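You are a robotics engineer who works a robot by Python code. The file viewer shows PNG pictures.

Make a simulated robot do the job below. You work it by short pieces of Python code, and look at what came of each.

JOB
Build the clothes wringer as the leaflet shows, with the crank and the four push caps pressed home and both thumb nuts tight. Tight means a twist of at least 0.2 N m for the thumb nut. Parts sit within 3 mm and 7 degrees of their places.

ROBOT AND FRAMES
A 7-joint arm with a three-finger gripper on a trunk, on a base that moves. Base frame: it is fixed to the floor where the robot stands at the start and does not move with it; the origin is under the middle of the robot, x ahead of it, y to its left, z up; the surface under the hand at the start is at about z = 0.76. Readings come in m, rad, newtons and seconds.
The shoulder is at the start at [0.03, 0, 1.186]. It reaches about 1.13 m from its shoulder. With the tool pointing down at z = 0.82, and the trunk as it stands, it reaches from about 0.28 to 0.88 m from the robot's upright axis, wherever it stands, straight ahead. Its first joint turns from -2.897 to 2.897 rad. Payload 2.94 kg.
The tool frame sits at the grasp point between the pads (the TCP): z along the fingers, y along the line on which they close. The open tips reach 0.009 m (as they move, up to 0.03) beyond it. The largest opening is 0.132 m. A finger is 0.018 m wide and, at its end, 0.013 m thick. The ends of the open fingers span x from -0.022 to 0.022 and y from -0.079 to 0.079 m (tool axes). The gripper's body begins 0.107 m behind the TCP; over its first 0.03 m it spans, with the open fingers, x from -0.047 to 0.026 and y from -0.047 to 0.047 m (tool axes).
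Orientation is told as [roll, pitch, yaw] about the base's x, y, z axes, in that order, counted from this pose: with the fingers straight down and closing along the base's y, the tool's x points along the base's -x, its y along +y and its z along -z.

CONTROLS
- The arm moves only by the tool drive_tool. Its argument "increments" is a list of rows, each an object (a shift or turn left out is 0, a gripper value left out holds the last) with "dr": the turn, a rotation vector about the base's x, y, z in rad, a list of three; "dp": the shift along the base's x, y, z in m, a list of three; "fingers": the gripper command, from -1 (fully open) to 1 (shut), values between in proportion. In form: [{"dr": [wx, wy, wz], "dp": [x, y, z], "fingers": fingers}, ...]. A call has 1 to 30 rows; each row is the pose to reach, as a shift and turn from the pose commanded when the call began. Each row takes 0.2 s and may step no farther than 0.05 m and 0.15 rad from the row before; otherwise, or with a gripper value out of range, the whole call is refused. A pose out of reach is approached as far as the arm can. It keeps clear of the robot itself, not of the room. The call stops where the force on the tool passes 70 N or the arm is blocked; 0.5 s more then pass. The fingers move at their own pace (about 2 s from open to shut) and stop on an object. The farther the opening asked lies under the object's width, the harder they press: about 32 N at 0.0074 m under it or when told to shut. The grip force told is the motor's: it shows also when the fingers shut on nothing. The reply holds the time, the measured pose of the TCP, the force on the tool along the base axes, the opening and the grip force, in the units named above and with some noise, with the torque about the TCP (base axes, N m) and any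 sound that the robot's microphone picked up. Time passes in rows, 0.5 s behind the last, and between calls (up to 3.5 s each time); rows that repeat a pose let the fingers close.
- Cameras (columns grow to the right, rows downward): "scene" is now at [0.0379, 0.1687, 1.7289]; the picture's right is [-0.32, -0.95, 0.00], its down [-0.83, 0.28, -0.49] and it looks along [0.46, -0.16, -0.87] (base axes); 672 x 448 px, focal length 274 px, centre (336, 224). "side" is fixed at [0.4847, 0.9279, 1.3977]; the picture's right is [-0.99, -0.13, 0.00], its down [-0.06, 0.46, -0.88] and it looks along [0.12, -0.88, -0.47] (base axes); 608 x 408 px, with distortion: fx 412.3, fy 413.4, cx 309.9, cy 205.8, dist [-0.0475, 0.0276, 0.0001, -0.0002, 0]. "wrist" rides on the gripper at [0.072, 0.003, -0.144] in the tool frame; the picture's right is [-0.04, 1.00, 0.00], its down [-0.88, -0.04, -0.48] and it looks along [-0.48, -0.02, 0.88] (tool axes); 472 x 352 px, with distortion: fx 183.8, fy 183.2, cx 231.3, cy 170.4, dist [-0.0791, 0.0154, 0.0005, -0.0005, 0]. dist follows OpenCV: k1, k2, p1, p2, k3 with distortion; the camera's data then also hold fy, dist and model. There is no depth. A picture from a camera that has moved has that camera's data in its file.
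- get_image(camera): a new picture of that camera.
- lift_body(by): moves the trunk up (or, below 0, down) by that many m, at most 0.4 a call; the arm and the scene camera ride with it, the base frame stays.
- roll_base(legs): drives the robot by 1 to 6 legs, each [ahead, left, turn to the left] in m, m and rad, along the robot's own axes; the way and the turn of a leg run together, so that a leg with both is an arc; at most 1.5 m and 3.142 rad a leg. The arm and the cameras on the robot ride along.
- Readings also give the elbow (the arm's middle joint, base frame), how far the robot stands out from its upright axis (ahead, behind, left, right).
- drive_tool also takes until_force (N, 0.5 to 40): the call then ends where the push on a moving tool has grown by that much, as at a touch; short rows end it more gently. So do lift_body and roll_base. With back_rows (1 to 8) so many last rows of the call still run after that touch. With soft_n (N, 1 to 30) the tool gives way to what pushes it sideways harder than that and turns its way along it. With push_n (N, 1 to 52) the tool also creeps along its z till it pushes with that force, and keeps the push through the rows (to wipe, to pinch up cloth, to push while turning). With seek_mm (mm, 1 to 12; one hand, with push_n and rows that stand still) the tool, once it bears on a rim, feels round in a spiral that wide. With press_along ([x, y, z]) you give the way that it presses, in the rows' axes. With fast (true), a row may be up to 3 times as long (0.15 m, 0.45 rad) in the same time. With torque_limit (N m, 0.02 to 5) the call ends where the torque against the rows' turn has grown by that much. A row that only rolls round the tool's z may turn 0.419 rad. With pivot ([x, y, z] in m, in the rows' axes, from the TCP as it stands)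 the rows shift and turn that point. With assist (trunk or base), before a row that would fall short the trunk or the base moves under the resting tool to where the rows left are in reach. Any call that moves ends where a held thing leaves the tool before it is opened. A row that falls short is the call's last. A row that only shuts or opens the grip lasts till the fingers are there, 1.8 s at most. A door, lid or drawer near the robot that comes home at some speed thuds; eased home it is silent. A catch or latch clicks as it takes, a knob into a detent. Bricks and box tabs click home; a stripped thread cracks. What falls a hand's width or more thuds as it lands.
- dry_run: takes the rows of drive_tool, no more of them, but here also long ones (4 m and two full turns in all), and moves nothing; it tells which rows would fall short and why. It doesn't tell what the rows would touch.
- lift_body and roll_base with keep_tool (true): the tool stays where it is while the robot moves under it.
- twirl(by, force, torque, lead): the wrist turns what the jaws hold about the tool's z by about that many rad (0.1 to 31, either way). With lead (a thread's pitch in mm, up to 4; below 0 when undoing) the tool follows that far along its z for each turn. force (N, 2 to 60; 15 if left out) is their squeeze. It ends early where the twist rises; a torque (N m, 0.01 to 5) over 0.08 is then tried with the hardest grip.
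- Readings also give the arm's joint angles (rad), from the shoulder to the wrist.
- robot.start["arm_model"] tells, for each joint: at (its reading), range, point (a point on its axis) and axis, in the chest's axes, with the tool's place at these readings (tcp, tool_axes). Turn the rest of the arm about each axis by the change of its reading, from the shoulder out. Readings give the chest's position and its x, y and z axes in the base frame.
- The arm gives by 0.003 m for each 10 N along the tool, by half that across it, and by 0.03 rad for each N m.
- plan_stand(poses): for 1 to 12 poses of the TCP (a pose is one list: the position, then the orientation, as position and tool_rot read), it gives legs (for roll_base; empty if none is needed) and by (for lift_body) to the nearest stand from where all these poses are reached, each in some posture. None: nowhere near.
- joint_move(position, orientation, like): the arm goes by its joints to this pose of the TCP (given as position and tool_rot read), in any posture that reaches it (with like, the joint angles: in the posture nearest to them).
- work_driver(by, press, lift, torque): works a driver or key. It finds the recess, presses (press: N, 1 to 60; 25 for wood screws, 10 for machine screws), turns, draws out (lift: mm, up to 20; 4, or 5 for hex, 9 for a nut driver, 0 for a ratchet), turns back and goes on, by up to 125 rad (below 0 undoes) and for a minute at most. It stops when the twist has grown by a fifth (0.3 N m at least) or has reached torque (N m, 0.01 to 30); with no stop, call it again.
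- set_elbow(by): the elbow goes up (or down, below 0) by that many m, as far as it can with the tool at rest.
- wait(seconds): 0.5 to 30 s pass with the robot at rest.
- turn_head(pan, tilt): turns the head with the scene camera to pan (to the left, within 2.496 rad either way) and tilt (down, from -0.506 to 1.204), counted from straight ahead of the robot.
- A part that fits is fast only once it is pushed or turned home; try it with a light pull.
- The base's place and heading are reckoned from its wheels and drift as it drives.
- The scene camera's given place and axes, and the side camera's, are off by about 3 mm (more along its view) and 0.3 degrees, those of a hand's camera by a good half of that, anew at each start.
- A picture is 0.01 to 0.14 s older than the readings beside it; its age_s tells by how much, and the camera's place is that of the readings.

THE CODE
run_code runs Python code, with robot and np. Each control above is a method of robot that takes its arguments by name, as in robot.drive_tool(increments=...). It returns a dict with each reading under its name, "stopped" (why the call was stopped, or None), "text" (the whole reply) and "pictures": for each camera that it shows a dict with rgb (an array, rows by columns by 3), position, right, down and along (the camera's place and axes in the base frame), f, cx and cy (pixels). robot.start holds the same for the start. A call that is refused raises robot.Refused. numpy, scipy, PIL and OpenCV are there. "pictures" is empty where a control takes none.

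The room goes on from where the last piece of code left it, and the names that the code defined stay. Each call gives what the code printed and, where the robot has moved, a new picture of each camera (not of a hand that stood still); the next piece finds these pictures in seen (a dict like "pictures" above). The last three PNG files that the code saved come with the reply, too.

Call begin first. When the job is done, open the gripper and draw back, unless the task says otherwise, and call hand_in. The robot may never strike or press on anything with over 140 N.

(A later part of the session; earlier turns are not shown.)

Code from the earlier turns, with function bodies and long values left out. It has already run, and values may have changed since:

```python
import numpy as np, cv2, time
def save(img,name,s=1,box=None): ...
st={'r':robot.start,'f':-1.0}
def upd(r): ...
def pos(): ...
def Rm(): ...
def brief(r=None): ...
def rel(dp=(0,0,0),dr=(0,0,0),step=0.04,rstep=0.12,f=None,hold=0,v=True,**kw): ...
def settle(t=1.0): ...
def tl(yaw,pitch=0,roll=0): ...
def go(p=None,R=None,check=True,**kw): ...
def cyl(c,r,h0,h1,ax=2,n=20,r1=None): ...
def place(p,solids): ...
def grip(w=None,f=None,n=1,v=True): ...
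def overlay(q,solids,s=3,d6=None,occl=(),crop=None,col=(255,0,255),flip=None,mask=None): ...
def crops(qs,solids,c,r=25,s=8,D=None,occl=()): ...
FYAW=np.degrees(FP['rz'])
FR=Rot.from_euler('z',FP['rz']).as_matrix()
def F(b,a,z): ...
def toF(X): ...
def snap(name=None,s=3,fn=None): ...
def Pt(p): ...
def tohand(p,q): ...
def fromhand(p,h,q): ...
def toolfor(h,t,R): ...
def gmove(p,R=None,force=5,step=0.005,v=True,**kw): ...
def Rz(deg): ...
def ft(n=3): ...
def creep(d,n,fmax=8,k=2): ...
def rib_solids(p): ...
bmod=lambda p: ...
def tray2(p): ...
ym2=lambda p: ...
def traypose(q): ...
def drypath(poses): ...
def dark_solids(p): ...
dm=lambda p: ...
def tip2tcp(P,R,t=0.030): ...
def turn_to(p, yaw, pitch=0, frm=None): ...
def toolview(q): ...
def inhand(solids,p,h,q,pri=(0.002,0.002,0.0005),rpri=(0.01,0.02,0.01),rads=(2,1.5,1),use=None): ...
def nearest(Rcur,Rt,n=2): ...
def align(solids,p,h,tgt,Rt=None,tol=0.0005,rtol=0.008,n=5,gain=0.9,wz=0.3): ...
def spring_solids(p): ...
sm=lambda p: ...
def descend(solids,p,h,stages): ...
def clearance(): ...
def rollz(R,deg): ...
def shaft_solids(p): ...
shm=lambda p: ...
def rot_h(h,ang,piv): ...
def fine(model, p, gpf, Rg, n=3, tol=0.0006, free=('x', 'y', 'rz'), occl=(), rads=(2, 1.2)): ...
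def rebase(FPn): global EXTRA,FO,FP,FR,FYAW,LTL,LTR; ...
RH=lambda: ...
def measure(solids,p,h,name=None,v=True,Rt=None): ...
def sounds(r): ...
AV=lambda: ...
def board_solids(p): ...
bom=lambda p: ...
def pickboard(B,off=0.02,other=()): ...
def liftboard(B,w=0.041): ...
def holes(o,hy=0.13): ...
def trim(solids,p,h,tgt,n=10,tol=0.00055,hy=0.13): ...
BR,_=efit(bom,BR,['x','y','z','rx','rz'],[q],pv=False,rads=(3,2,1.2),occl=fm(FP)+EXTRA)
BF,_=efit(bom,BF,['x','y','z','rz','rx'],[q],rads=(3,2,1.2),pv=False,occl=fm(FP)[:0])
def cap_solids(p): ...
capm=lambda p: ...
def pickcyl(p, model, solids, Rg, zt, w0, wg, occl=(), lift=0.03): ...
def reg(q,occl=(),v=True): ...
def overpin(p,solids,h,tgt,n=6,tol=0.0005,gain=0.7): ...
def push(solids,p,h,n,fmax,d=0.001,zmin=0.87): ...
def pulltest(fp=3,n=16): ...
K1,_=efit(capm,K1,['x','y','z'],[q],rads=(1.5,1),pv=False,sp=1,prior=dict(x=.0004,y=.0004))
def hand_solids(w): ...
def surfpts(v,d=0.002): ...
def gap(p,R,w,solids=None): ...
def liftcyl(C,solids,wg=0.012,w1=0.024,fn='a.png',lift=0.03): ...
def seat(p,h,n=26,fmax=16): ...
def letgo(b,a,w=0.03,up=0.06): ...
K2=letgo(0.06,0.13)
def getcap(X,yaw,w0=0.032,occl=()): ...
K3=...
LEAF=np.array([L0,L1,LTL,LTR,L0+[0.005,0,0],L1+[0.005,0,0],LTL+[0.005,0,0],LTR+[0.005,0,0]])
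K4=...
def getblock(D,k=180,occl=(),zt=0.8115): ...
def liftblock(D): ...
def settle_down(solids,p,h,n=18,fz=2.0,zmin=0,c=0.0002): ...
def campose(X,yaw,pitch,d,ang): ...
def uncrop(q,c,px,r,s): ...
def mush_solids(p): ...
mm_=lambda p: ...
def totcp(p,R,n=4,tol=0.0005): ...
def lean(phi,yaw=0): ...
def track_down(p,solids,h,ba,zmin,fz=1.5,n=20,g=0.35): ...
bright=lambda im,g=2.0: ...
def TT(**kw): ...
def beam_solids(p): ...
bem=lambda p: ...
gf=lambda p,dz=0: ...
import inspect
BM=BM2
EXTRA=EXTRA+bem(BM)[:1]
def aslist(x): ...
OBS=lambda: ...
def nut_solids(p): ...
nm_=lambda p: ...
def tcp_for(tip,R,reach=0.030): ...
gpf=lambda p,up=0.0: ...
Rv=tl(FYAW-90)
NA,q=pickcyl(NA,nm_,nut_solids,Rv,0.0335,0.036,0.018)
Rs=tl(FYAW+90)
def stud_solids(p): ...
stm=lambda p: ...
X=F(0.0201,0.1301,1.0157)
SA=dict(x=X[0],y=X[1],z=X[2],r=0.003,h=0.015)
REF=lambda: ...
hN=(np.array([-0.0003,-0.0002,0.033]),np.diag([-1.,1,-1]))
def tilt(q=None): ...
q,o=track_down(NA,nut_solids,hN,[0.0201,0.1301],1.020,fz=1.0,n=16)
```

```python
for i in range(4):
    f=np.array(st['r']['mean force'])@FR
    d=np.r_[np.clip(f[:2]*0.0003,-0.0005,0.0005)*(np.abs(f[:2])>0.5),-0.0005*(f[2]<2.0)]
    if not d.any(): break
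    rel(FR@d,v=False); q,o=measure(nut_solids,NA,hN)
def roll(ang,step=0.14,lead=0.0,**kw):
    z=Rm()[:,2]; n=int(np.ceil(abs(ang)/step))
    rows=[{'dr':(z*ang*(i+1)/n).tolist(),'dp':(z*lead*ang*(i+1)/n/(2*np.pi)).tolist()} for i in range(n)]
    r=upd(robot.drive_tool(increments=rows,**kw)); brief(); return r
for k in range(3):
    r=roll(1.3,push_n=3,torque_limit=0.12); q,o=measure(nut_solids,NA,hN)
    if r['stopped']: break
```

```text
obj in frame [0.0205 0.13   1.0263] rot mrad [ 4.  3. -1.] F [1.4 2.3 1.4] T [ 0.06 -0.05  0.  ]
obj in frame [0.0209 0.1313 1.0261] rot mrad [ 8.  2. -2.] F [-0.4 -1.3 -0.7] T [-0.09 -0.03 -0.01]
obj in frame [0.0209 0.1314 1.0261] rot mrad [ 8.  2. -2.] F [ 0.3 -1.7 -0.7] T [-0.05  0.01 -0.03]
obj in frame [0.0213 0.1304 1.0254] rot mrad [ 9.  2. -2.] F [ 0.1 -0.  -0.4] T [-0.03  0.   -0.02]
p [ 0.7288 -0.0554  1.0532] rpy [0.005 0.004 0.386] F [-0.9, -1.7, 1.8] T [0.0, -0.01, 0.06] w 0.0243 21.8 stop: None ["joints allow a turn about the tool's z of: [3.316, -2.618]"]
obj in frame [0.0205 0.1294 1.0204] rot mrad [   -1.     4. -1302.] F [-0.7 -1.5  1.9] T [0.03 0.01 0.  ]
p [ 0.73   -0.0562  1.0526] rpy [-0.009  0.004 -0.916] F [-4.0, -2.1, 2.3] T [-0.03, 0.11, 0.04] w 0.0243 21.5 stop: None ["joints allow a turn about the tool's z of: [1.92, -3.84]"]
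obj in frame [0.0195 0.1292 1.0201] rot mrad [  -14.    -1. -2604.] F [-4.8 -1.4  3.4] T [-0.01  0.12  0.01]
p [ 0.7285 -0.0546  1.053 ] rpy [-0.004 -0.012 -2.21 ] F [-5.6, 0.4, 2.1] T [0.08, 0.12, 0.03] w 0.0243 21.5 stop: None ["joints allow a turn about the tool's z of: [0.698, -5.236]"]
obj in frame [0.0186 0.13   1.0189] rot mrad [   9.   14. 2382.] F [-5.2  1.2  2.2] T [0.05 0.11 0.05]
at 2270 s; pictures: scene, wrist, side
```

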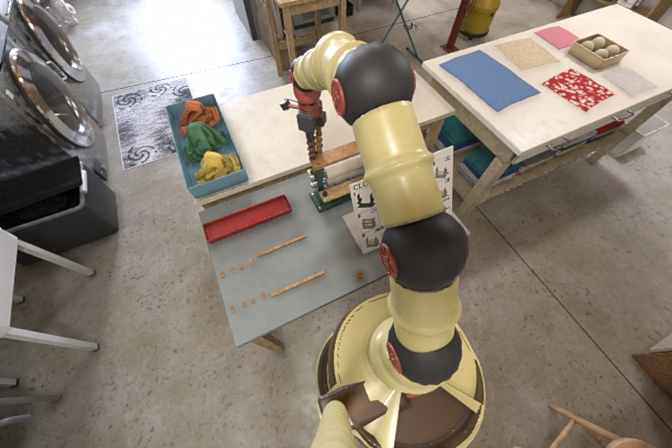

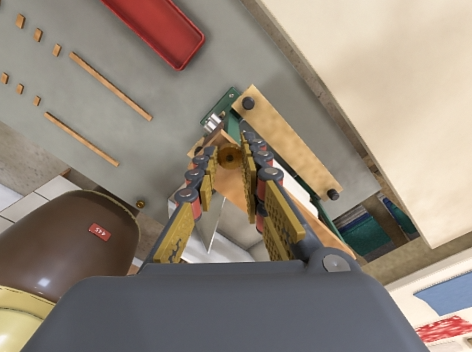

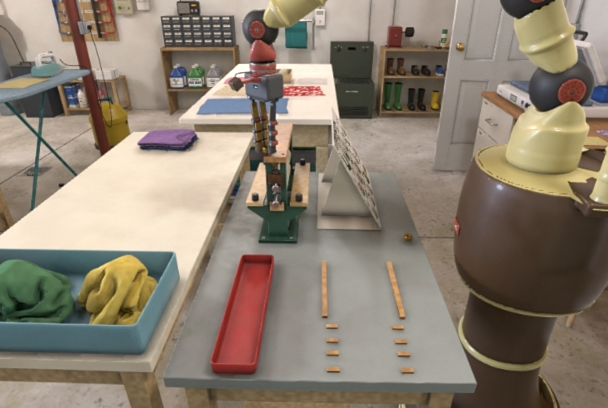

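```python
def ease(n=6,tol=0.8,fz=0.0,c=0.00013):
    for i in range(n):
        settle(0.8); f=np.array(st['r']['mean force'])-[0,0,fz]; print('F',(f@FR).round(1),'p',toF(pos()),'tilt',tilt())
        if np.abs(f).max()<tol: break
        rel(np.clip(f*[c,c,2*c],-0.0007,0.0007)*(np.abs(f)>0.5),v=False)
ease(fz=-0.4)
p0=pos().copy()
for i in range(3):
    rel([0,0,0.0006],v=False); settle(0.8); print(st['r']['mean force'],(pos()-p0)*1000)
    if st['r']['mean force'][2]<-2: break
ease(fz=-0.4)
q,o=measure(nut_solids,NA,hN)
save(crops([q],nm_(o)+bem(BM),Pt(o)+[0,0,0.006],r=30,s=9),'a.png',1)
```

```text
F [-5.   1.4  2.3] p [0.0197 0.1306 1.053 ] tilt [-0.0097 -0.0074]
F [-2.5 -0.   0.7] p [0.0197 0.1306 1.053 ] tilt [-0.0075 -0.0094]
F [-2.5 -0.2 -2. ] p [0.0197 0.1306 1.053 ] tilt [-0.0075 -0.0094]
F [-0.5 -1.  -0.1] p [0.0196 0.1307 1.0529] tilt [-0.0075 -0.0094]
F [-0.3 -1.1 -0.3] p [0.0196 0.1307 1.0529] tilt [-0.006  -0.0108]
F [-1.4  1.7 -0.3] p [0.0196 0.1306 1.0529] tilt [-0.0075 -0.0094]
[-2.26, 2.71, -0.45] [0. 0. 0.]
[0.71, 2.59, -2.94] [0. 0. 0.]
F [ 1.6  2.4 -2.8] p [0.0196 0.1306 1.0529] tilt [-0.0061 -0.008 ]
F [-2.7  0.8 -1. ] p [0.0196 0.1306 1.0529] tilt [-0.0062 -0.0079]
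F [-3.8  1.  -0.8] p [0.0197 0.1306 1.0529] tilt [-0.0062 -0.0079]
F [-1.4 -0.7 -0.5] p [0.0196 0.1307 1.0529] tilt [-0.0047 -0.0093]
F [ 0.8  1.  -0.1] p [0.0196 0.1306 1.0529] tilt [-0.0041 -0.0086]
F [ 1.7  2.1 -0.5] p [0.0196 0.1306 1.0529] tilt [-0.0041 -0.0086]
obj in frame [0.0185 0.13   1.0189] rot mrad [   1.   13. 2376.] F [ 0.6 -0.2 -0.8] T [-0.04  0.    0.01]
at 2286 s; pictures: scene, wrist, side, a.png
```

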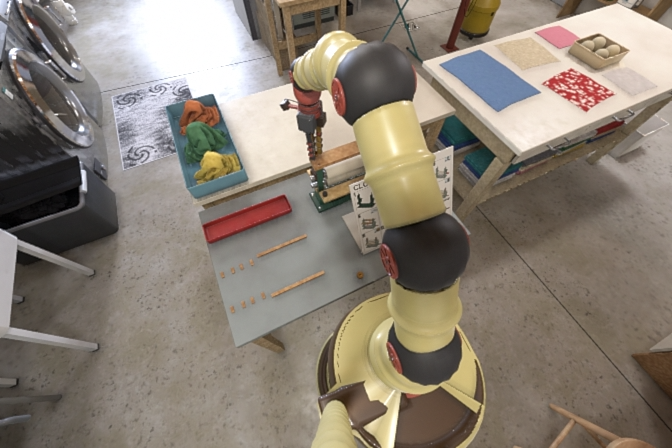

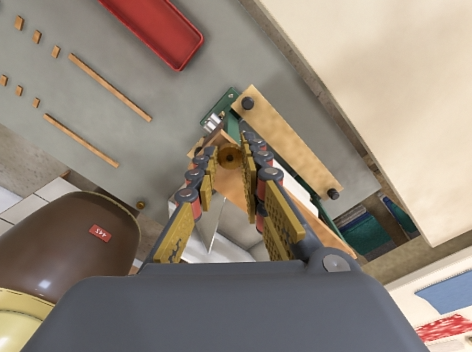

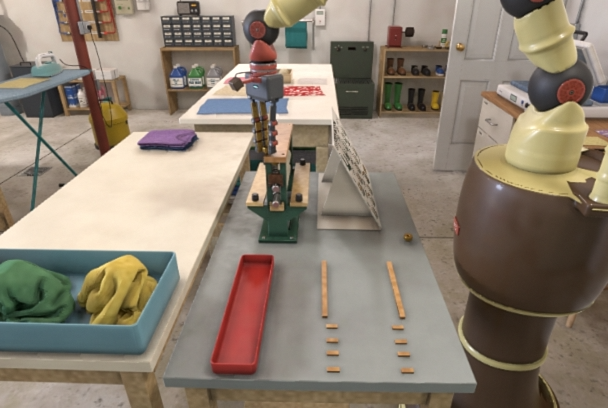

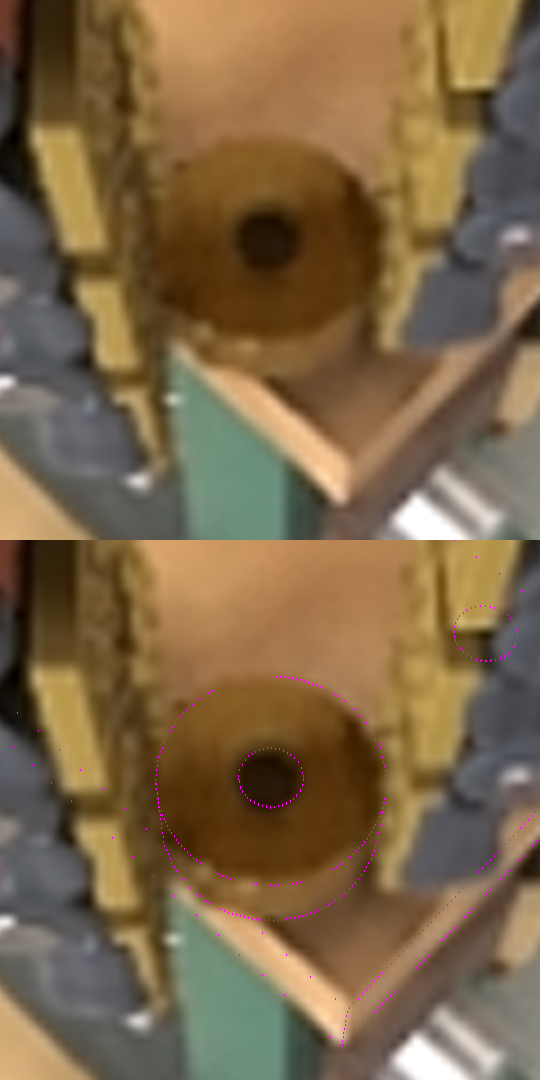

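```python
r=upd(robot.twirl(by=6.3,force=12,torque=0.25,lead=1.0)); print(r['text'])
q,o=measure(nut_solids,NA,hN)
h=inhand(nut_solids,NA,hN,snap(),pri=(0.001,0.001,0.001),rpri=(0.005,0.005,0.001),rads=(1.5,1))
o=fromhand(NA,h,q); print(toF(Pt(o)))
save(crops([q],nm_(o)+bem(BM),Pt(o)+[0,0,0.006],r=30,s=9),'a.png',1)
```

```text
clock: 2311.7
position: [0.7273, -0.054, 1.0509]
tool_rot: [-0.003, -0.002, -2.237]
wrist_force: [0.7, -0.4, -0.1]
mean force: [0.04, 0.18, -0.46]
wrist_torque: [-0.01, -0.03, -0.04]
gripper_width: 0.0358
gripper_force: 0.0
joint angles: [-0.021, 0.497, 0.393, 1.26, 0.002, 0.99, 2.262]
elbow: [0.3555, -0.0641, 1.5179]
trunk travel left (down, up): [-0.275, 0.265]
robot x, y, heading: [0.0188, -0.0723, 0.004]
stands out: [0.783, 0.291, 0.276, 0.27]
chest position: [0.0252, -0.073, 1.2102]
chest axes: [[1.0, 0.0043, -0.0058], [-0.0043, 1.0, -0.001], [0.0058, 0.001, 1.0]]
head pan, tilt: [-0.328, 1.061]
fingers rolled: 6.301
strokes: 3
obj in frame [0.0184 0.1298 1.0173] rot mrad [   6.    2. 2357.] F [-0.1 -0.1  0.1] T [ 0.01  0.01 -0.03]
x=-0.0004(0.4) y=0.0001(0.2) z=0.0331(0.9) rx=0.0001(5.0) ry=0.0002(5.0) rz=0.0000(1.0) n [71]
[0.0185 0.1295 1.0172]
at 2313 s; pictures: scene, wrist, side, a.png
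```

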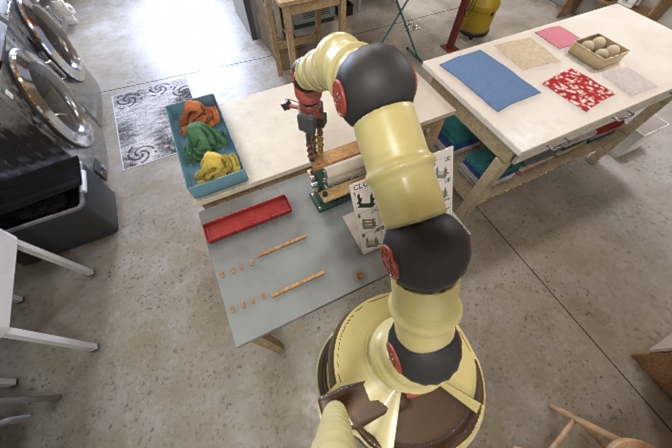

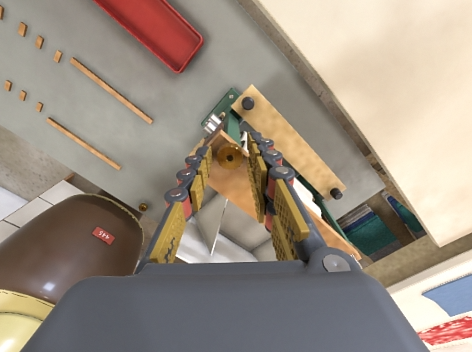

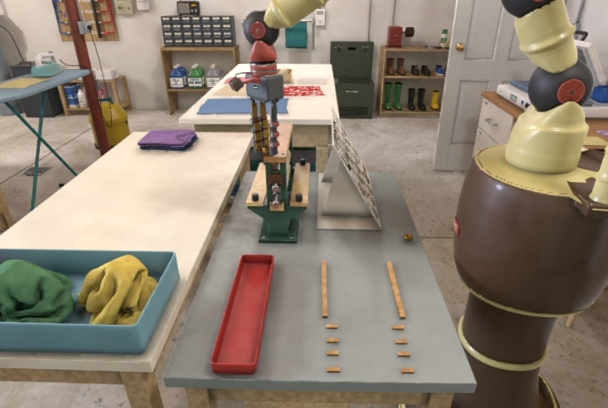

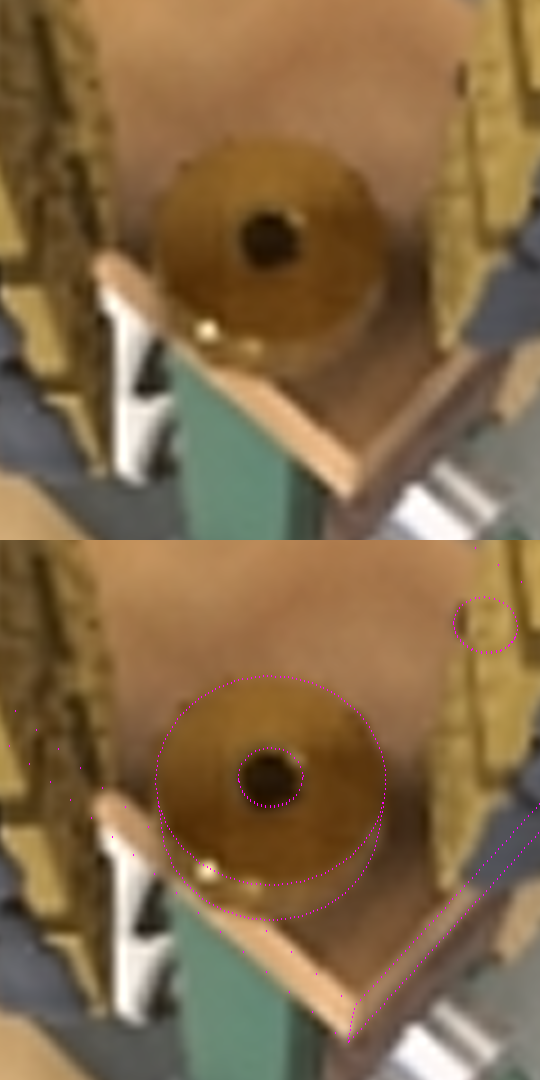

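```python
def tw(by,force=12,torque=0.27,lead=1.0):
    r=upd(robot.twirl(by=by,force=force,torque=torque,lead=lead)); brief(); return r
r=tw(16)
q,o=measure(nut_solids,NA,hN)
h=inhand(nut_solids,NA,hN,snap(),pri=(0.001,0.001,0.001),rpri=(0.005,0.005,0.001),rads=(1.5,1))
o=fromhand(NA,h,q); print(toF(Pt(o)))
save(crops([q],nm_(o)+bem(BM),Pt(o)+[0,0,0.006],r=30,s=9),'a.png',1)
```

```text
p [ 0.7279 -0.0553  1.0487] rpy [-0.015 -0.004 -2.143] F [1.1, 0.1, 0.4] T [0.0, -0.03, -0.04] w 0.0355 0.1 stop: it turns too hard, or the strokes slip, at about 0.23 N m ['mean force: [-0.04, -0.25, -0.2]', 'fingers rolled: 15.307', 'strokes: 8', 'stopped: it turns too hard, or the strokes slip, at about 0.23 N m']
obj in frame [0.0187 0.1303 1.0148] rot mrad [  23.   -1. 2450.] F [ 0.2 -0.  -0.1] T [-0.   -0.01 -0.01]
x=-0.0007(0.4) y=0.0004(0.2) z=0.0329(0.9) rx=0.0003(5.0) ry=-0.0000(5.0) rz=-0.0000(1.0) n [71]
[0.019  0.1297 1.015 ]
at 2383 s; pictures: scene, wrist, side, a.png
```

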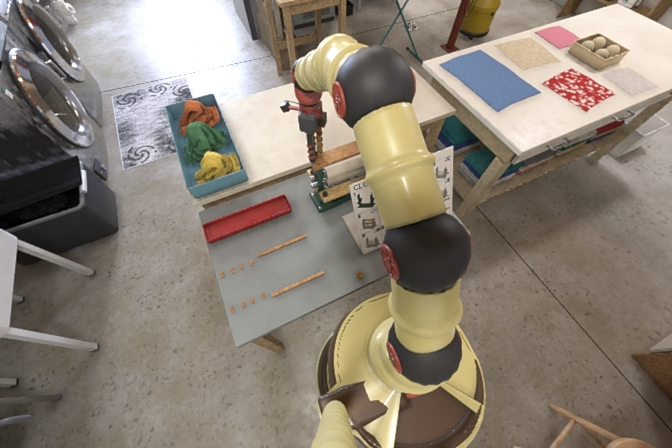

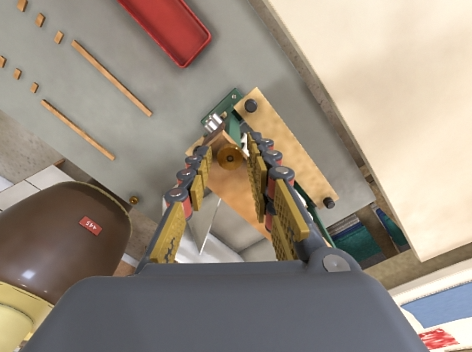

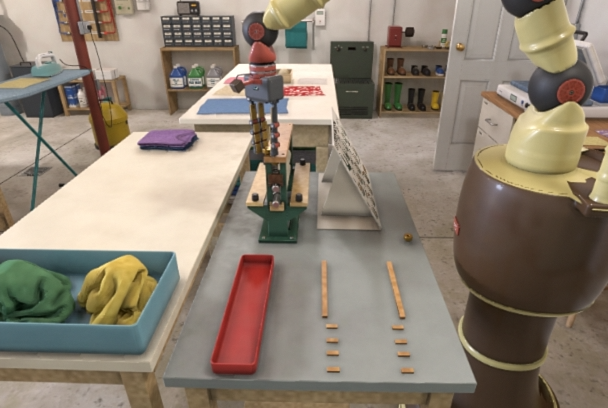

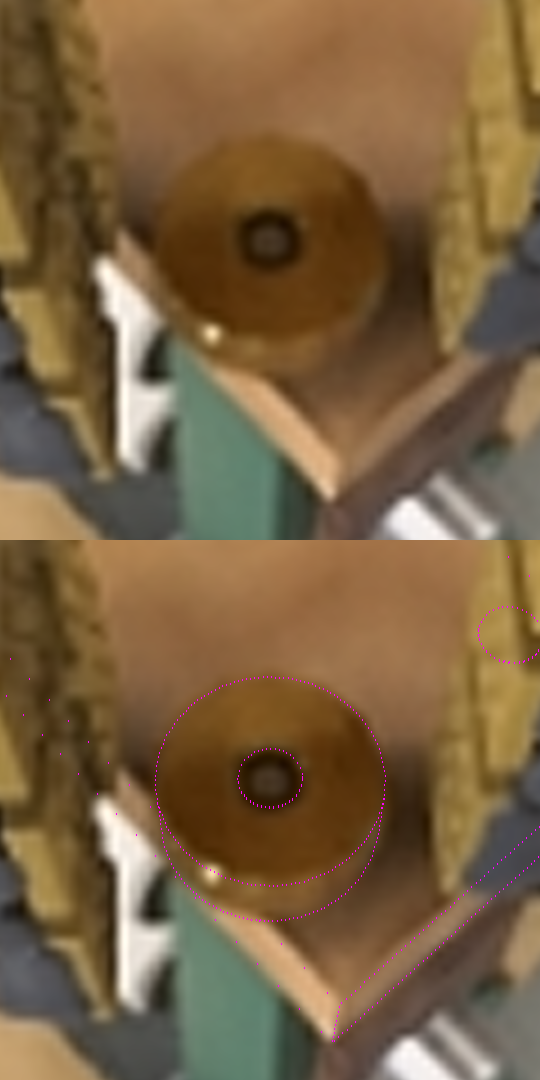

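```python
def level():
    R=Rm(); z=R[:,2]; ax=np.cross(z,[0,0,-1.]); return ax
def tz(n=4):
    T_=[];F_=[]
    for i in range(n):
        r=settle(0.5); T_.append(r['wrist_torque']); F_.append(r['mean force'])
    return np.mean(T_,0),np.mean(F_,0)
ax=level(); r=upd(robot.drive_tool(increments=[{'dr':ax.tolist()}]*2,pivot=(Rm()[:,2]*0.025).tolist())); brief()
r=roll(-1.2,step=0.2)
settle(0.8); q=snap(); h=inhand(nut_solids,NA,hN,q,pri=(0.002,0.002,0.0005),rpri=(0.005,0.005,0.001),rads=(2,1.5,1))
e=q['R']@np.r_[h[0][:2]-hN[0][:2],0]; print('centre err',e*1000,tilt())
if np.linalg.norm(e)>0.0005: rel(e*0.8,v=False)
T0,F0=tz(8); print('zero',T0.round(3),F0.round(2))
grip(0.027,v=False); grip(f=1,n=2)
T_,F_=tz(); print(T_.round(3),F_.round(1))
```

```text
p [ 0.7278 -0.056   1.0482] rpy [-0.001  0.007 -2.145] F [1.0, 0.1, 0.3] T [0.0, 0.01, 0.0] w 0.0355 0.0 stop: None ["joints allow a turn about the tool's z of: [0.698, -5.061]"]
p [ 0.7289 -0.0562  1.0476] rpy [ 0.007  0.005 -0.941] F [0.0, 0.5, 1.0] T [0.02, 0.01, -0.01] w 0.0355 0.1 stop: None ["joints allow a turn about the tool's z of: [1.92, -3.84]"]
x=-0.0005(0.3) y=0.0001(0.2) z=0.0329(0.5) rx=-0.0002(5.0) ry=-0.0003(5.0) rz=-0.0000(1.0) n [71]
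centre err [0.3472 0.0567 0.0014] [0.0037 0.0078]
zero [ 0.006 -0.008 -0.011] [ 0.01 -0.06  0.11]
p [ 0.7271 -0.0554  1.0469] rpy [ 0.004  0.005 -0.943] F [-0.1, 0.8, 0.1] T [-0.01, 0.06, 0.02] w 0.024 31.5 stop: None ['mean force: [-0.12, 0.23, -0.2]', "joints allow a turn about the tool's z of: [1.92, -3.84]"]
[-0.015  0.045  0.055] [-0.1  1.1  0.2]
at 2394 s; pictures: scene, wrist, side
```

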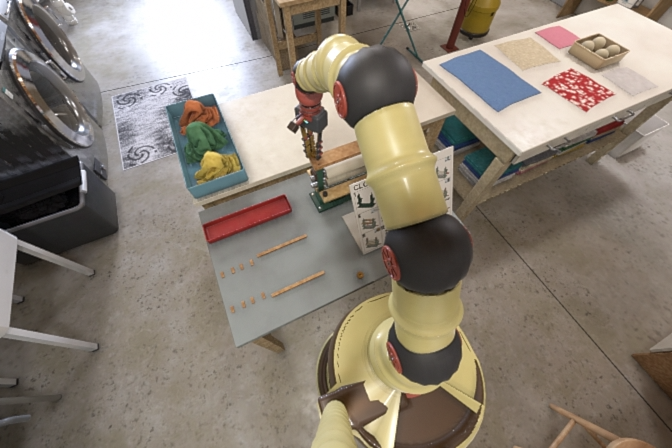

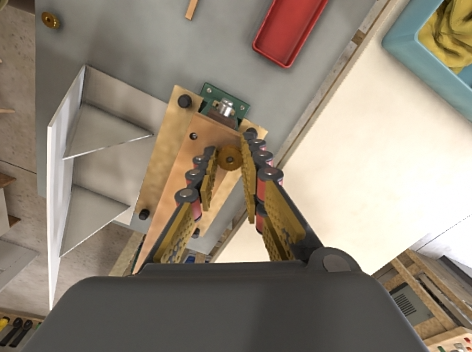

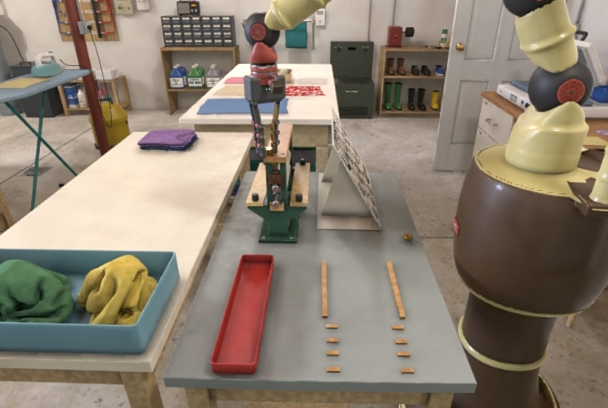

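```python
def tighten(T0,tmax=0.30,step=0.015,n=30):
    y0=st['r']['tool_rot'][2]; log=[]
    for i in range(n):
        z=Rm()[:,2]
        r=upd(robot.drive_tool(increments=[{'dr':(z*step).tolist()}]))
        s=sounds(r); T_,F_=tz(3); t=T_[2]-T0[2]; log.append(t)
        print(i,'turned %.3f'%(y0-st['r']['tool_rot'][2]),'twist %.3f'%t,'F',F_.round(1),'w',st['r']['gripper_width'],s,r['stopped'])
        if t>tmax or s or r['stopped'] or np.linalg.norm(F_)>8: break
    return log
log=tighten(T0,n=16)
```

```text
0 turned 0.015 twist 0.061 F [-2.5  3.4  0.1] w 0.024 [] None
1 turned 0.031 twist 0.091 F [-2.1  3.6 -0. ] w 0.024 [] None
2 turned 0.047 twist 0.055 F [-0.3 -0.3 -0.1] w 0.024 [] None
3 turned 0.059 twist 0.058 F [-0.1 -1.2  0.1] w 0.024 [] None
4 turned 0.073 twist 0.071 F [1.2 2.7 0.2] w 0.024 [] None
5 turned 0.089 twist 0.098 F [1.9 5.4 0.1] w 0.024 [] None
6 turned 0.105 twist 0.088 F [1.6 3.4 0.1] w 0.024 [] None
7 turned 0.122 twist 0.081 F [ 1.7  3.2 -0. ] w 0.024 [] None
8 turned 0.136 twist 0.091 F [ 1.9  2.3 -0.2] w 0.024 [] None
9 turned 0.150 twist 0.081 F [1.7 2.3 0.1] w 0.024 [] None
10 turned 0.165 twist 0.095 F [1.8 2.5 0.1] w 0.024 [] None
11 turned 0.181 twist 0.081 F [2.5 4.6 0.1] w 0.024 [] None
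12 turned 0.198 twist 0.065 F [2.2 5.2 0. ] w 0.024 [] None
13 turned 0.212 twist 0.088 F [1.6 2.6 0.1] w 0.024 [] None
14 turned 0.228 twist 0.065 F [1.6 2.2 0.1] w 0.024 [] None
15 turned 0.236 twist 0.088 F [2.1 4.6 0.1] w 0.024 [] None
at 2425 s; pictures: scene, wrist, side
```

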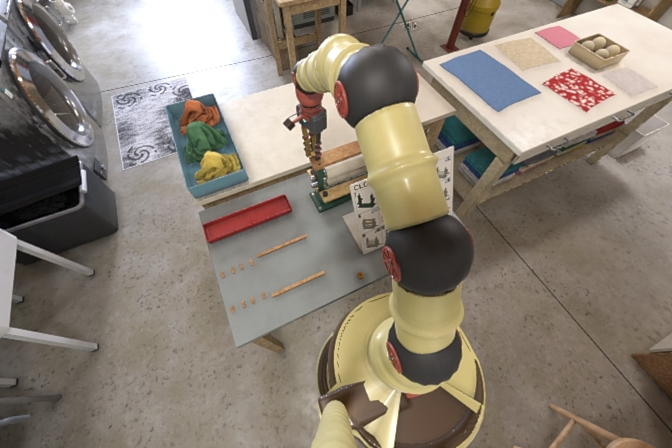

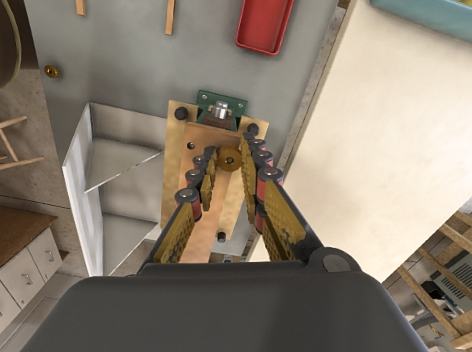

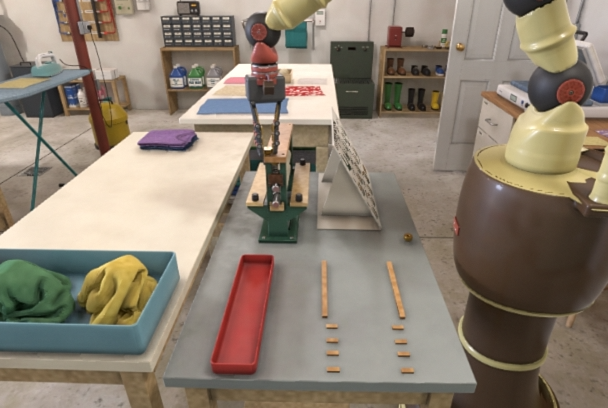

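```python
def tighten(T0,tmax=0.30,step=0.015,n=30,nav=3,c=0.00008):
    y0=st['r']['tool_rot'][2]; log=[]; F_=np.array(st['r']['mean force'])
    for i in range(n):
        z=Rm()[:,2]; dp=np.clip(F_*c,-0.0004,0.0004)*(np.abs(F_)>1.5)
        r=upd(robot.drive_tool(increments=[{'dr':(z*step).tolist(),'dp':dp.tolist()}]))
        s=sounds(r); T_,F_=tz(nav); t=T_[2]-T0[2]; log.append(t)
        print(i,'turned %.3f'%((y0-st['r']['tool_rot'][2]+1)%(2*np.pi)-1),'twist %.3f'%t,'F',F_.round(1),'w',st['r']['gripper_width'],s,r['stopped'])
        if t>tmax or s or r['stopped'] or np.linalg.norm(F_)>9: break
    return log
qs0=snap()
log=tighten(T0,step=0.08,n=18,tmax=0.22)
```

```text
0 turned 0.082 twist 0.078 F [ 2.8  4.8 -0. ] w 0.024 [] None
1 turned 0.163 twist 0.098 F [ 2.3  3.2 -0.2] w 0.024 [] None
2 turned 0.247 twist 0.105 F [1.5 2.7 0.2] w 0.024 [] None
3 turned 0.328 twist 0.095 F [2.  2.7 0. ] w 0.024 [] None
4 turned 0.404 twist 0.081 F [2.2 2.4 0.1] w 0.024 [] None
5 turned 0.484 twist 0.101 F [ 1.9  2.3 -0.1] w 0.024 [] None
6 turned 0.558 twist 0.118 F [ 2.   2.  -0.2] w 0.024 [] None
7 turned 0.639 twist 0.078 F [ 0.3 -1.1 -2.8] w 0.024 [] None
8 turned 0.723 twist 0.098 F [-0.2 -3.  -3.3] w 0.0232 [] None
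9 turned 0.803 twist 0.131 F [ 2.1 -2.   0.1] w 0.0232 [] None
10 turned 0.883 twist 0.131 F [ 0.2 -1.4  0.1] w 0.0232 [] None
11 turned 0.964 twist 0.121 F [ 0.6 -1.5  0.1] w 0.0239 [] None
12 turned 1.044 twist 0.151 F [ 0.  -1.2 -0. ] w 0.0239 [] None
13 turned 1.118 twist 0.135 F [ 0.2 -1.7  0.1] w 0.0239 [] None
14 turned 1.204 twist 0.128 F [ 3.  -2.1 -0.4] w 0.0239 [] None
15 turned 1.282 twist 0.151 F [ 3.  -2.1  0. ] w 0.0239 [] None
16 turned 1.362 twist 0.155 F [ 2.3 -1.8 -0.1] w 0.0239 [] None
17 turned 1.439 twist 0.138 F [ 0.5 -1.7 -0.1] w 0.0239 [] None
at 2462 s; pictures: scene, wrist, side
```

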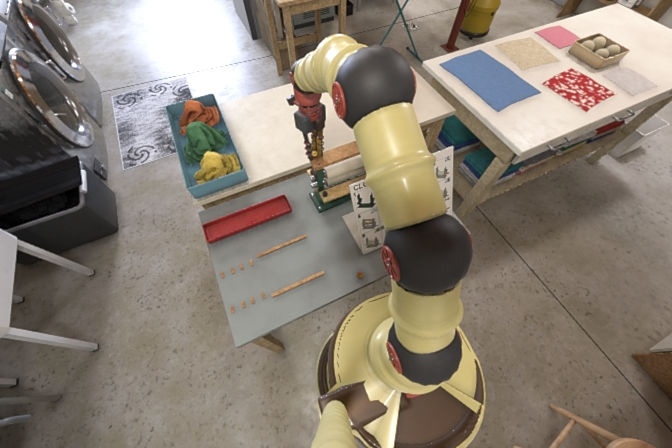

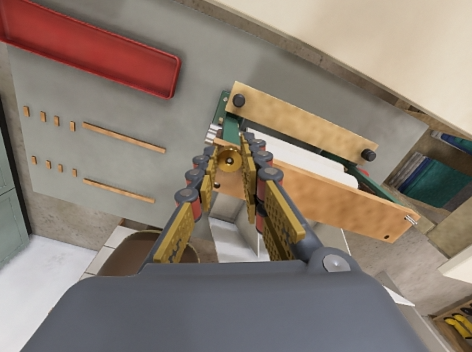

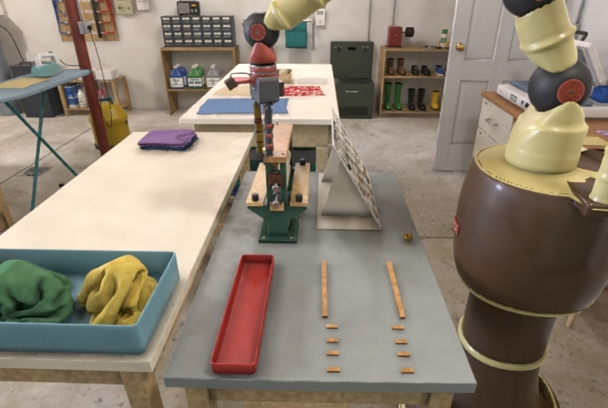

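```python
def regrip(back,zt=1.048):
    grip(0.036,v=False); settle(0.5)
    ax=level(); 
    if np.linalg.norm(ax)>0.007: upd(robot.drive_tool(increments=[{'dr':ax.tolist()}]*2,pivot=(Rm()[:,2]*0.025).tolist()))
    r=roll(-back,step=0.25); assert not r['stopped']
    for k in range(3):
        settle(0.8); q=snap(); h=inhand(nut_solids,NA,hN,q,pri=(0.002,0.002,0.0005),rpri=(0.005,0.005,0.001),rads=(2,1.5,1))
        e=q['R']@np.r_[h[0][:2]-hN[0][:2],0]; e[2]=zt-q['tcp'][2]; print('centre err',e*1000,tilt())
        if np.linalg.norm(e*[1,1,0.4])<0.0006 or k==2: break
        rel(e*0.7,v=False)
    T0,F0=tz(10); print('zero',T0.round(3),F0.round(2))
    grip(0.027,v=False); grip(f=1,n=2,v=False)
    T_,F_=tz(); print(T_.round(3),F_.round(1))
    return T0
T0=regrip(4.0)
log=tighten(T0,step=0.14,n=28,tmax=0.29,nav=4)
```

```text
p [ 0.7296 -0.054   1.0478] rpy [-0.003  0.01   1.377] F [0.0, 0.4, 0.3] T [0.02, -0.02, 0.02] w 0.036 0.0 stop: None ["joints allow a turn about the tool's z of: [4.189, -1.571]"]
x=0.0002(0.3) y=0.0007(0.2) z=0.0330(0.5) rx=0.0002(5.0) ry=-0.0002(5.0) rz=-0.0000(1.0) n [70]
centre err [-0.9638 -0.2774  0.0013] [-0.0021 -0.0098]
x=-0.0006(0.3) y=0.0003(0.2) z=0.0330(0.5) rx=0.0002(5.0) ry=-0.0002(5.0) rz=-0.0000(1.0) n [71]
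centre err [-0.424   0.3485  0.1819] [-0.0018 -0.012 ]
zero [ 0.021  0.018 -0.007] [-0.07  0.17  0.61]
[ 0.012  0.01  -0.03 ] [-2.8  0.4  0.3]
0 turned 0.135 twist 0.132 F [ 1.8  1.9 -0.1] w 0.0239 [] None
1 turned 0.275 twist 0.124 F [ 3.  -1.3 -0.1] w 0.0239 [] None
2 turned 0.414 twist 0.140 F [-0.2 -3.  -0.1] w 0.0239 [] None
3 turned 0.557 twist 0.130 F [-1.  -3.2 -0.1] w 0.0239 [] None
4 turned 0.695 twist 0.102 F [-0.5 -3.2  0.1] w 0.0239 [] None
5 turned 0.832 twist 0.095 F [-2.5 -1.5 -0. ] w 0.0239 [] None
6 turned 0.975 twist 0.137 F [-2.5 -0.9  0. ] w 0.0239 [] None
7 turned 1.115 twist 0.172 F [-3.  -0.3  0.1] w 0.0239 [] None
8 turned 1.252 twist 0.155 F [-0.6 -1.   0.1] w 0.0243 [] None
9 turned 1.393 twist 0.187 F [-3.5 -0.2  0. ] w 0.0243 [] None
10 turned 1.533 twist 0.105 F [ 3.1 -0.2  0.7] w 0.0241 [] None
11 turned 1.676 twist 0.132 F [ 2.4 -1.4 -0.1] w 0.0241 [] None
12 turned 1.812 twist 0.102 F [-1.2 -0.8  0.2] w 0.0241 [] None
13 turned 1.955 twist 0.132 F [-3.3 -0.5  0. ] w 0.0241 [] None
14 turned 2.091 twist 0.147 F [-2.8  3.7  0.1] w 0.0241 [] None
15 turned 2.235 twist 0.187 F [-1.6  4.6  0. ] w 0.0244 [] None
16 turned 2.372 twist 0.040 F [-0.3 -2.   0.2] w 0.0241 [] None
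17 turned 2.515 twist 0.154 F [-1.2 -0.9  1.9] w 0.0241 [] None
18 turned 2.648 twist 0.117 F [-0.  -0.6  0.1] w 0.0241 [] None
19 turned 2.792 twist 0.112 F [1.  0.3 0. ] w 0.0241 [] None
20 turned 2.935 twist 0.165 F [ 2.5  2.3 -0.1] w 0.0241 [] None
21 turned 3.073 twist 0.167 F [2.  2.1 0. ] w 0.0244 [] None
22 turned 3.214 twist 0.055 F [-1.8 -2.5  0.1] w 0.0241 [] None
23 turned 3.353 twist 0.145 F [-0.3 -1.1  0.3] w 0.0241 [] None
24 turned 3.496 twist 0.157 F [ 1.4 -0.6  0.1] w 0.0241 [] None
25 turned 3.630 twist 0.145 F [ 2.4  1.4 -0.1] w 0.0241 [] None
26 turned 3.767 twist 0.180 F [ 4.   0.6 -0.1] w 0.0241 [] None
27 turned 3.913 twist 0.200 F [4.  0.2 0.1] w 0.0247 [] None
at 2553 s; pictures: scene, wrist, side
```

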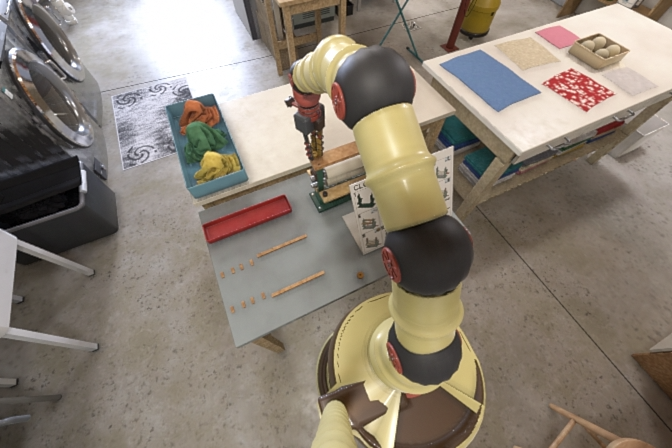

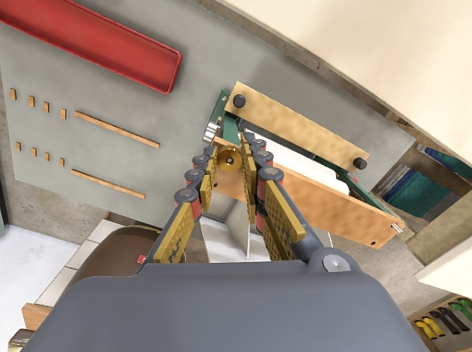

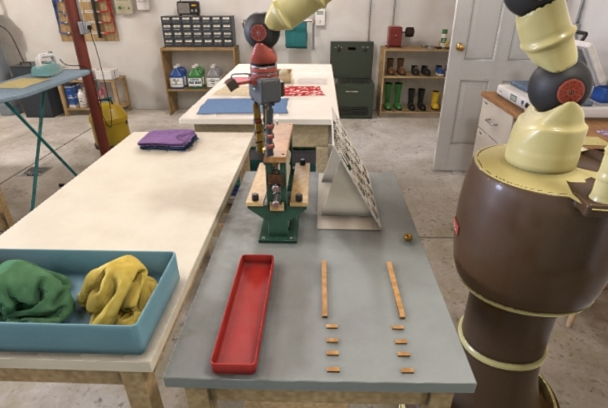

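```python
def probe(n,step,c=0.0,tmax=0.36,**kw):
    y0=st['r']['tool_rot'][2]; out=[]
    for i in range(n):
        z=Rm()[:,2]; F_=np.array(st['r']['wrist_force']); dp=np.clip(F_*c,-0.0003,0.0003)*(np.abs(F_)>2.5)
        r=upd(robot.drive_tool(increments=[{'dr':(z*step).tolist(),'dp':dp.tolist()}],**kw))
        a=(y0-r['tool_rot'][2]+1)%(2*np.pi)-1; t=r['wrist_torque'][2]-T0[2]
        out.append((a,t,r['gripper_width'],r['gripper_force']))
        print('%.3f t=%.2f w=%.4f g=%.1f'%out[-1],r['wrist_force'],sounds(r),r['stopped'])
        if t>tmax or sounds(r) or r['stopped'] or np.linalg.norm(r['wrist_force'])>12: break
    return np.array(out)
print(tz(8))
P1=probe(14,0.01)
```

```text
(array([-0.005 , -0.09  ,  0.1625]), array([3.7463, 0.3238, 0.0475]))
0.008 t=0.40 w=0.0247 g=32.0 [4.1, 1.8, 0.1] [] None
at 2558 s; pictures: scene, wrist, side
```

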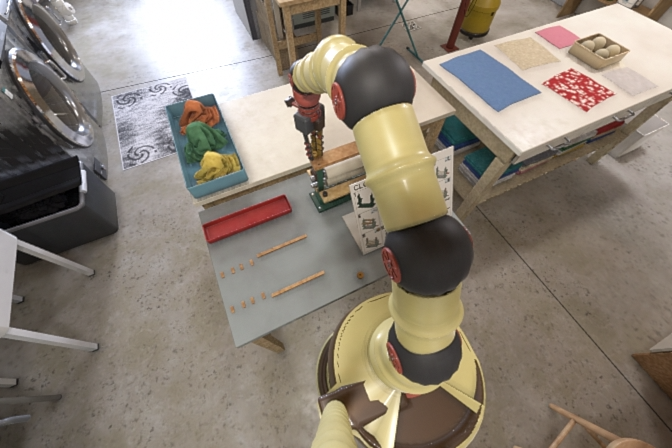

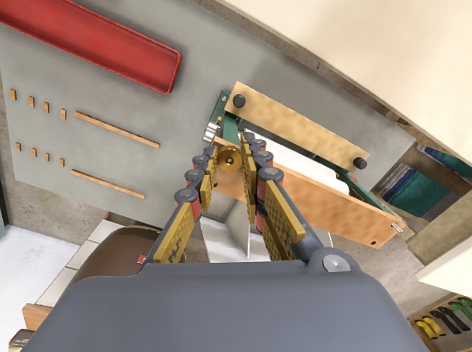

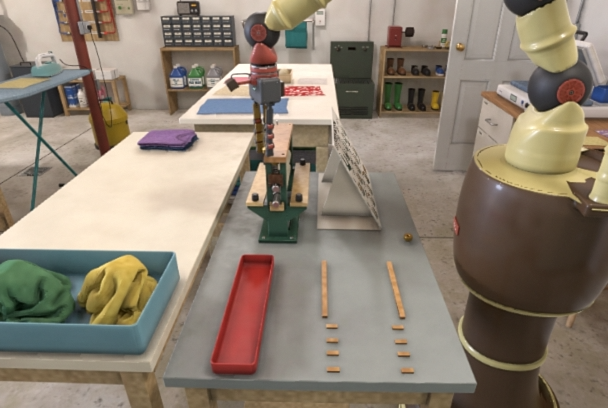

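```python
for i in range(6):
    r=settle(0.5); print(round(r['wrist_torque'][2]-T0[2],2),sounds(r),end='; ')
print()
P1=probe(5,0.003,tmax=0.27)
for i in range(4):
    r=settle(0.5); print(round(r['wrist_torque'][2]-T0[2],2),sounds(r),end='; ')
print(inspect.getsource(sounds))
```

```text
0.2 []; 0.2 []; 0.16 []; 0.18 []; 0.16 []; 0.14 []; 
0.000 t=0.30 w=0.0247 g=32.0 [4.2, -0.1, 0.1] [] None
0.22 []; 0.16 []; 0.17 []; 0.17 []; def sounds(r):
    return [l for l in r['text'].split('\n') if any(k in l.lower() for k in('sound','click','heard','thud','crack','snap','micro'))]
at 2563 s; pictures: scene, wrist, side
```

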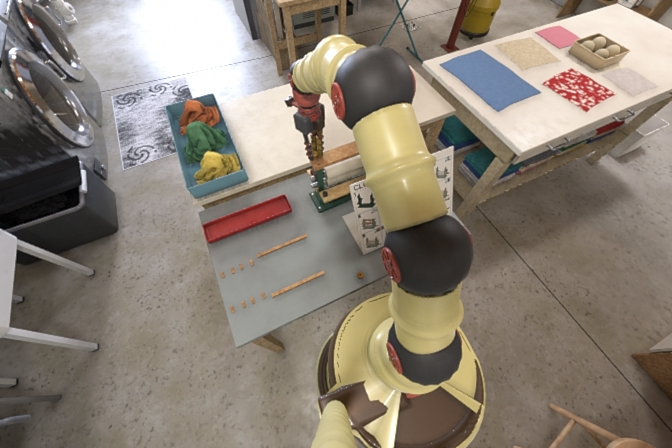

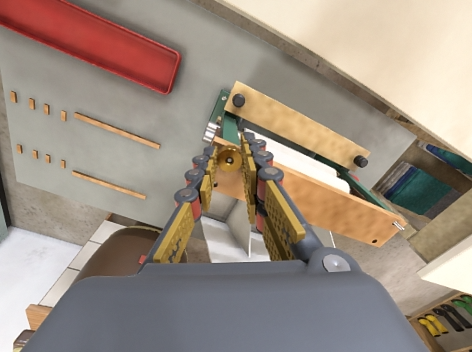

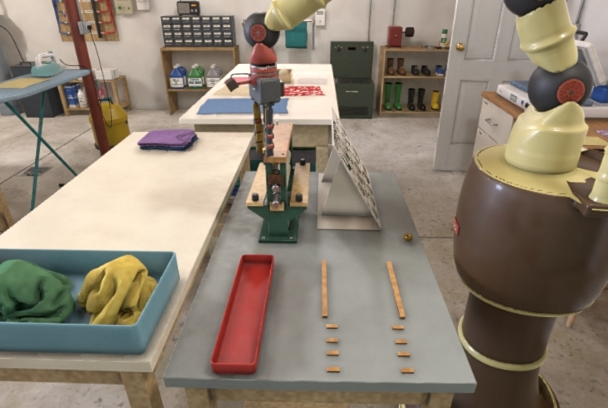

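```python
grip(0.036,v=True); settle(0.5)
r=rel([0,0,0.075],step=0.01,until_force=3)
X=F(0.0201,0.1301,1.0157); NL=dict(NA,x=X[0],y=X[1],z=X[2])
EXTRA=EXTRA+nm_(NL)[:2]
print(toF(np.array([0.3416,-0.0974,0.76])))
yaw0=np.degrees(st['r']['tool_rot'][2]); print(yaw0)
turn_to(F(-0.05,0.25,1.13),FYAW-90,frm=yaw0)
XN=np.array([0.3416,-0.0974,0.76])
for yaw in(-90,-135,-45,90):
    print(yaw,gap(XN+[0,0,0.0335],tl(FYAW+yaw),0.04,[LEAF]))
```

```text
p [ 0.7296 -0.0545  1.0475] rpy [ 0.025 -0.004 -2.553] F [0.1, -0.2, -0.3] T [0.0, 0.0, 0.03] w 0.0361 0.0 stop: None ['mean force: [0.6, -0.27, -0.29]', "joints allow a turn about the tool's z of: [0.349, -5.585]"]
p [ 0.7285 -0.0555  1.1229] rpy [ 0.023 -0.004 -2.554] F [-0.1, -0.7, -0.5] T [0.0, -0.03, -0.01] w 0.0361 0.1 stop: None ["joints allow a turn about the tool's z of: [0.349, -5.585]"]
[-0.3695  0.1328  0.76  ]
-146.33342087641225
-90 {'two': 26.0, 'thumb': 79.0, 'two_up': 60.0, 'thumb_up': 116.0, 'palm': 88.0, 'body': 100.0, 'cam': 121.0}
-135 {'two': 29.0, 'thumb': 67.0, 'two_up': 56.0, 'thumb_up': 104.0, 'palm': 84.0, 'body': 82.0, 'cam': 81.0}
-45 {'two': 43.0, 'thumb': 67.0, 'two_up': 58.0, 'thumb_up': 103.0, 'palm': 71.0, 'body': 82.0, 'cam': 143.0}
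90 {'two': 79.0, 'thumb': 36.0, 'two_up': 116.0, 'thumb_up': 61.0, 'palm': 88.0, 'body': 100.0, 'cam': 119.0}
at 2571 s; pictures: scene, wrist, side
```

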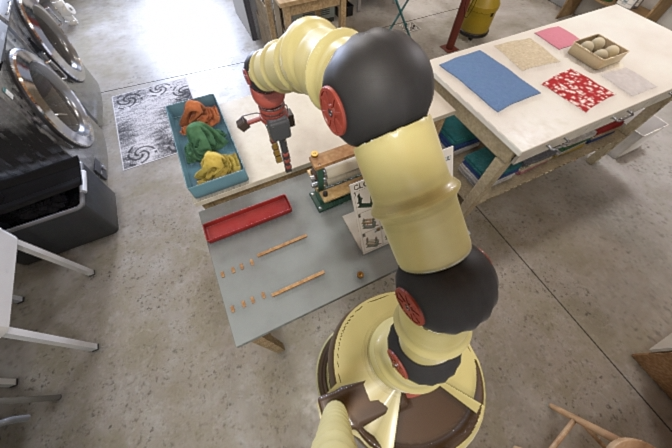

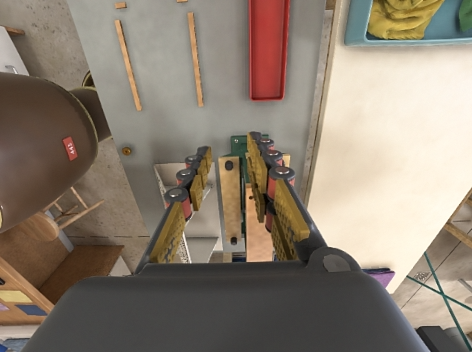

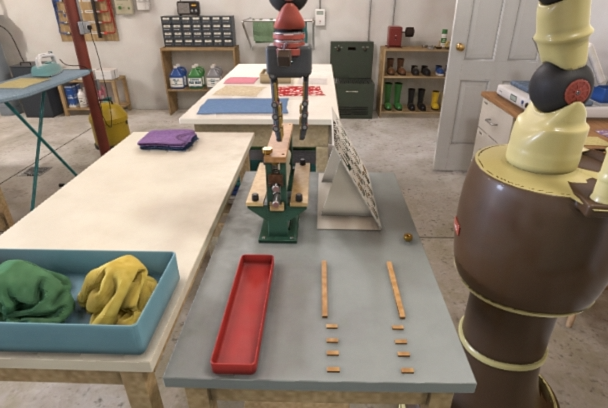

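```python
for yaw in(-90,-120,-60):
    R=tl(FYAW+yaw)
    drypath([(F(-0.2,0.22,1.10),R),(F(-0.35,0.19,0.98),R),(XN+[0,0,0.12],R),(XN+[0,0,0.033],R)])
print(robot.plan_stand(poses=[list(XN+[0,0,0.033])+[0,0,float(np.radians(FYAW-90))]])['text'])
print(st['r']['text'])
```

```text
6 every row is in reach
6 every row is in reach
6 every row is in reach
legs: []
by: 0.0
clock: 2570.8
position: [0.6435, 0.0564, 1.1306]
tool_rot: [0.001, -0.002, -1.458]
wrist_force: [0.5, -1.0, -0.2]
wrist_torque: [0.03, -0.03, 0.0]
gripper_width: 0.0361
gripper_force: 0.1
joint angles: [-0.208, 0.246, 0.438, 1.421, -0.002, 1.033, 1.672]
elbow: [0.2703, -0.0254, 1.5726]
joints allow a turn about the tool's z of: [1.222, -4.538]
trunk travel left (down, up): [-0.275, 0.265]
robot x, y, heading: [0.0188, -0.0723, 0.004]
stands out: [0.684, 0.291, 0.278, 0.27]
chest position: [0.0227, -0.0709, 1.2102]
chest axes: [[1.0, 0.0042, -0.0046], [-0.0042, 1.0, -0.0022], [0.0046, 0.0023, 1.0]]
head pan, tilt: [-0.328, 1.061]
at 2571 s; pictures: scene, wrist, side
```

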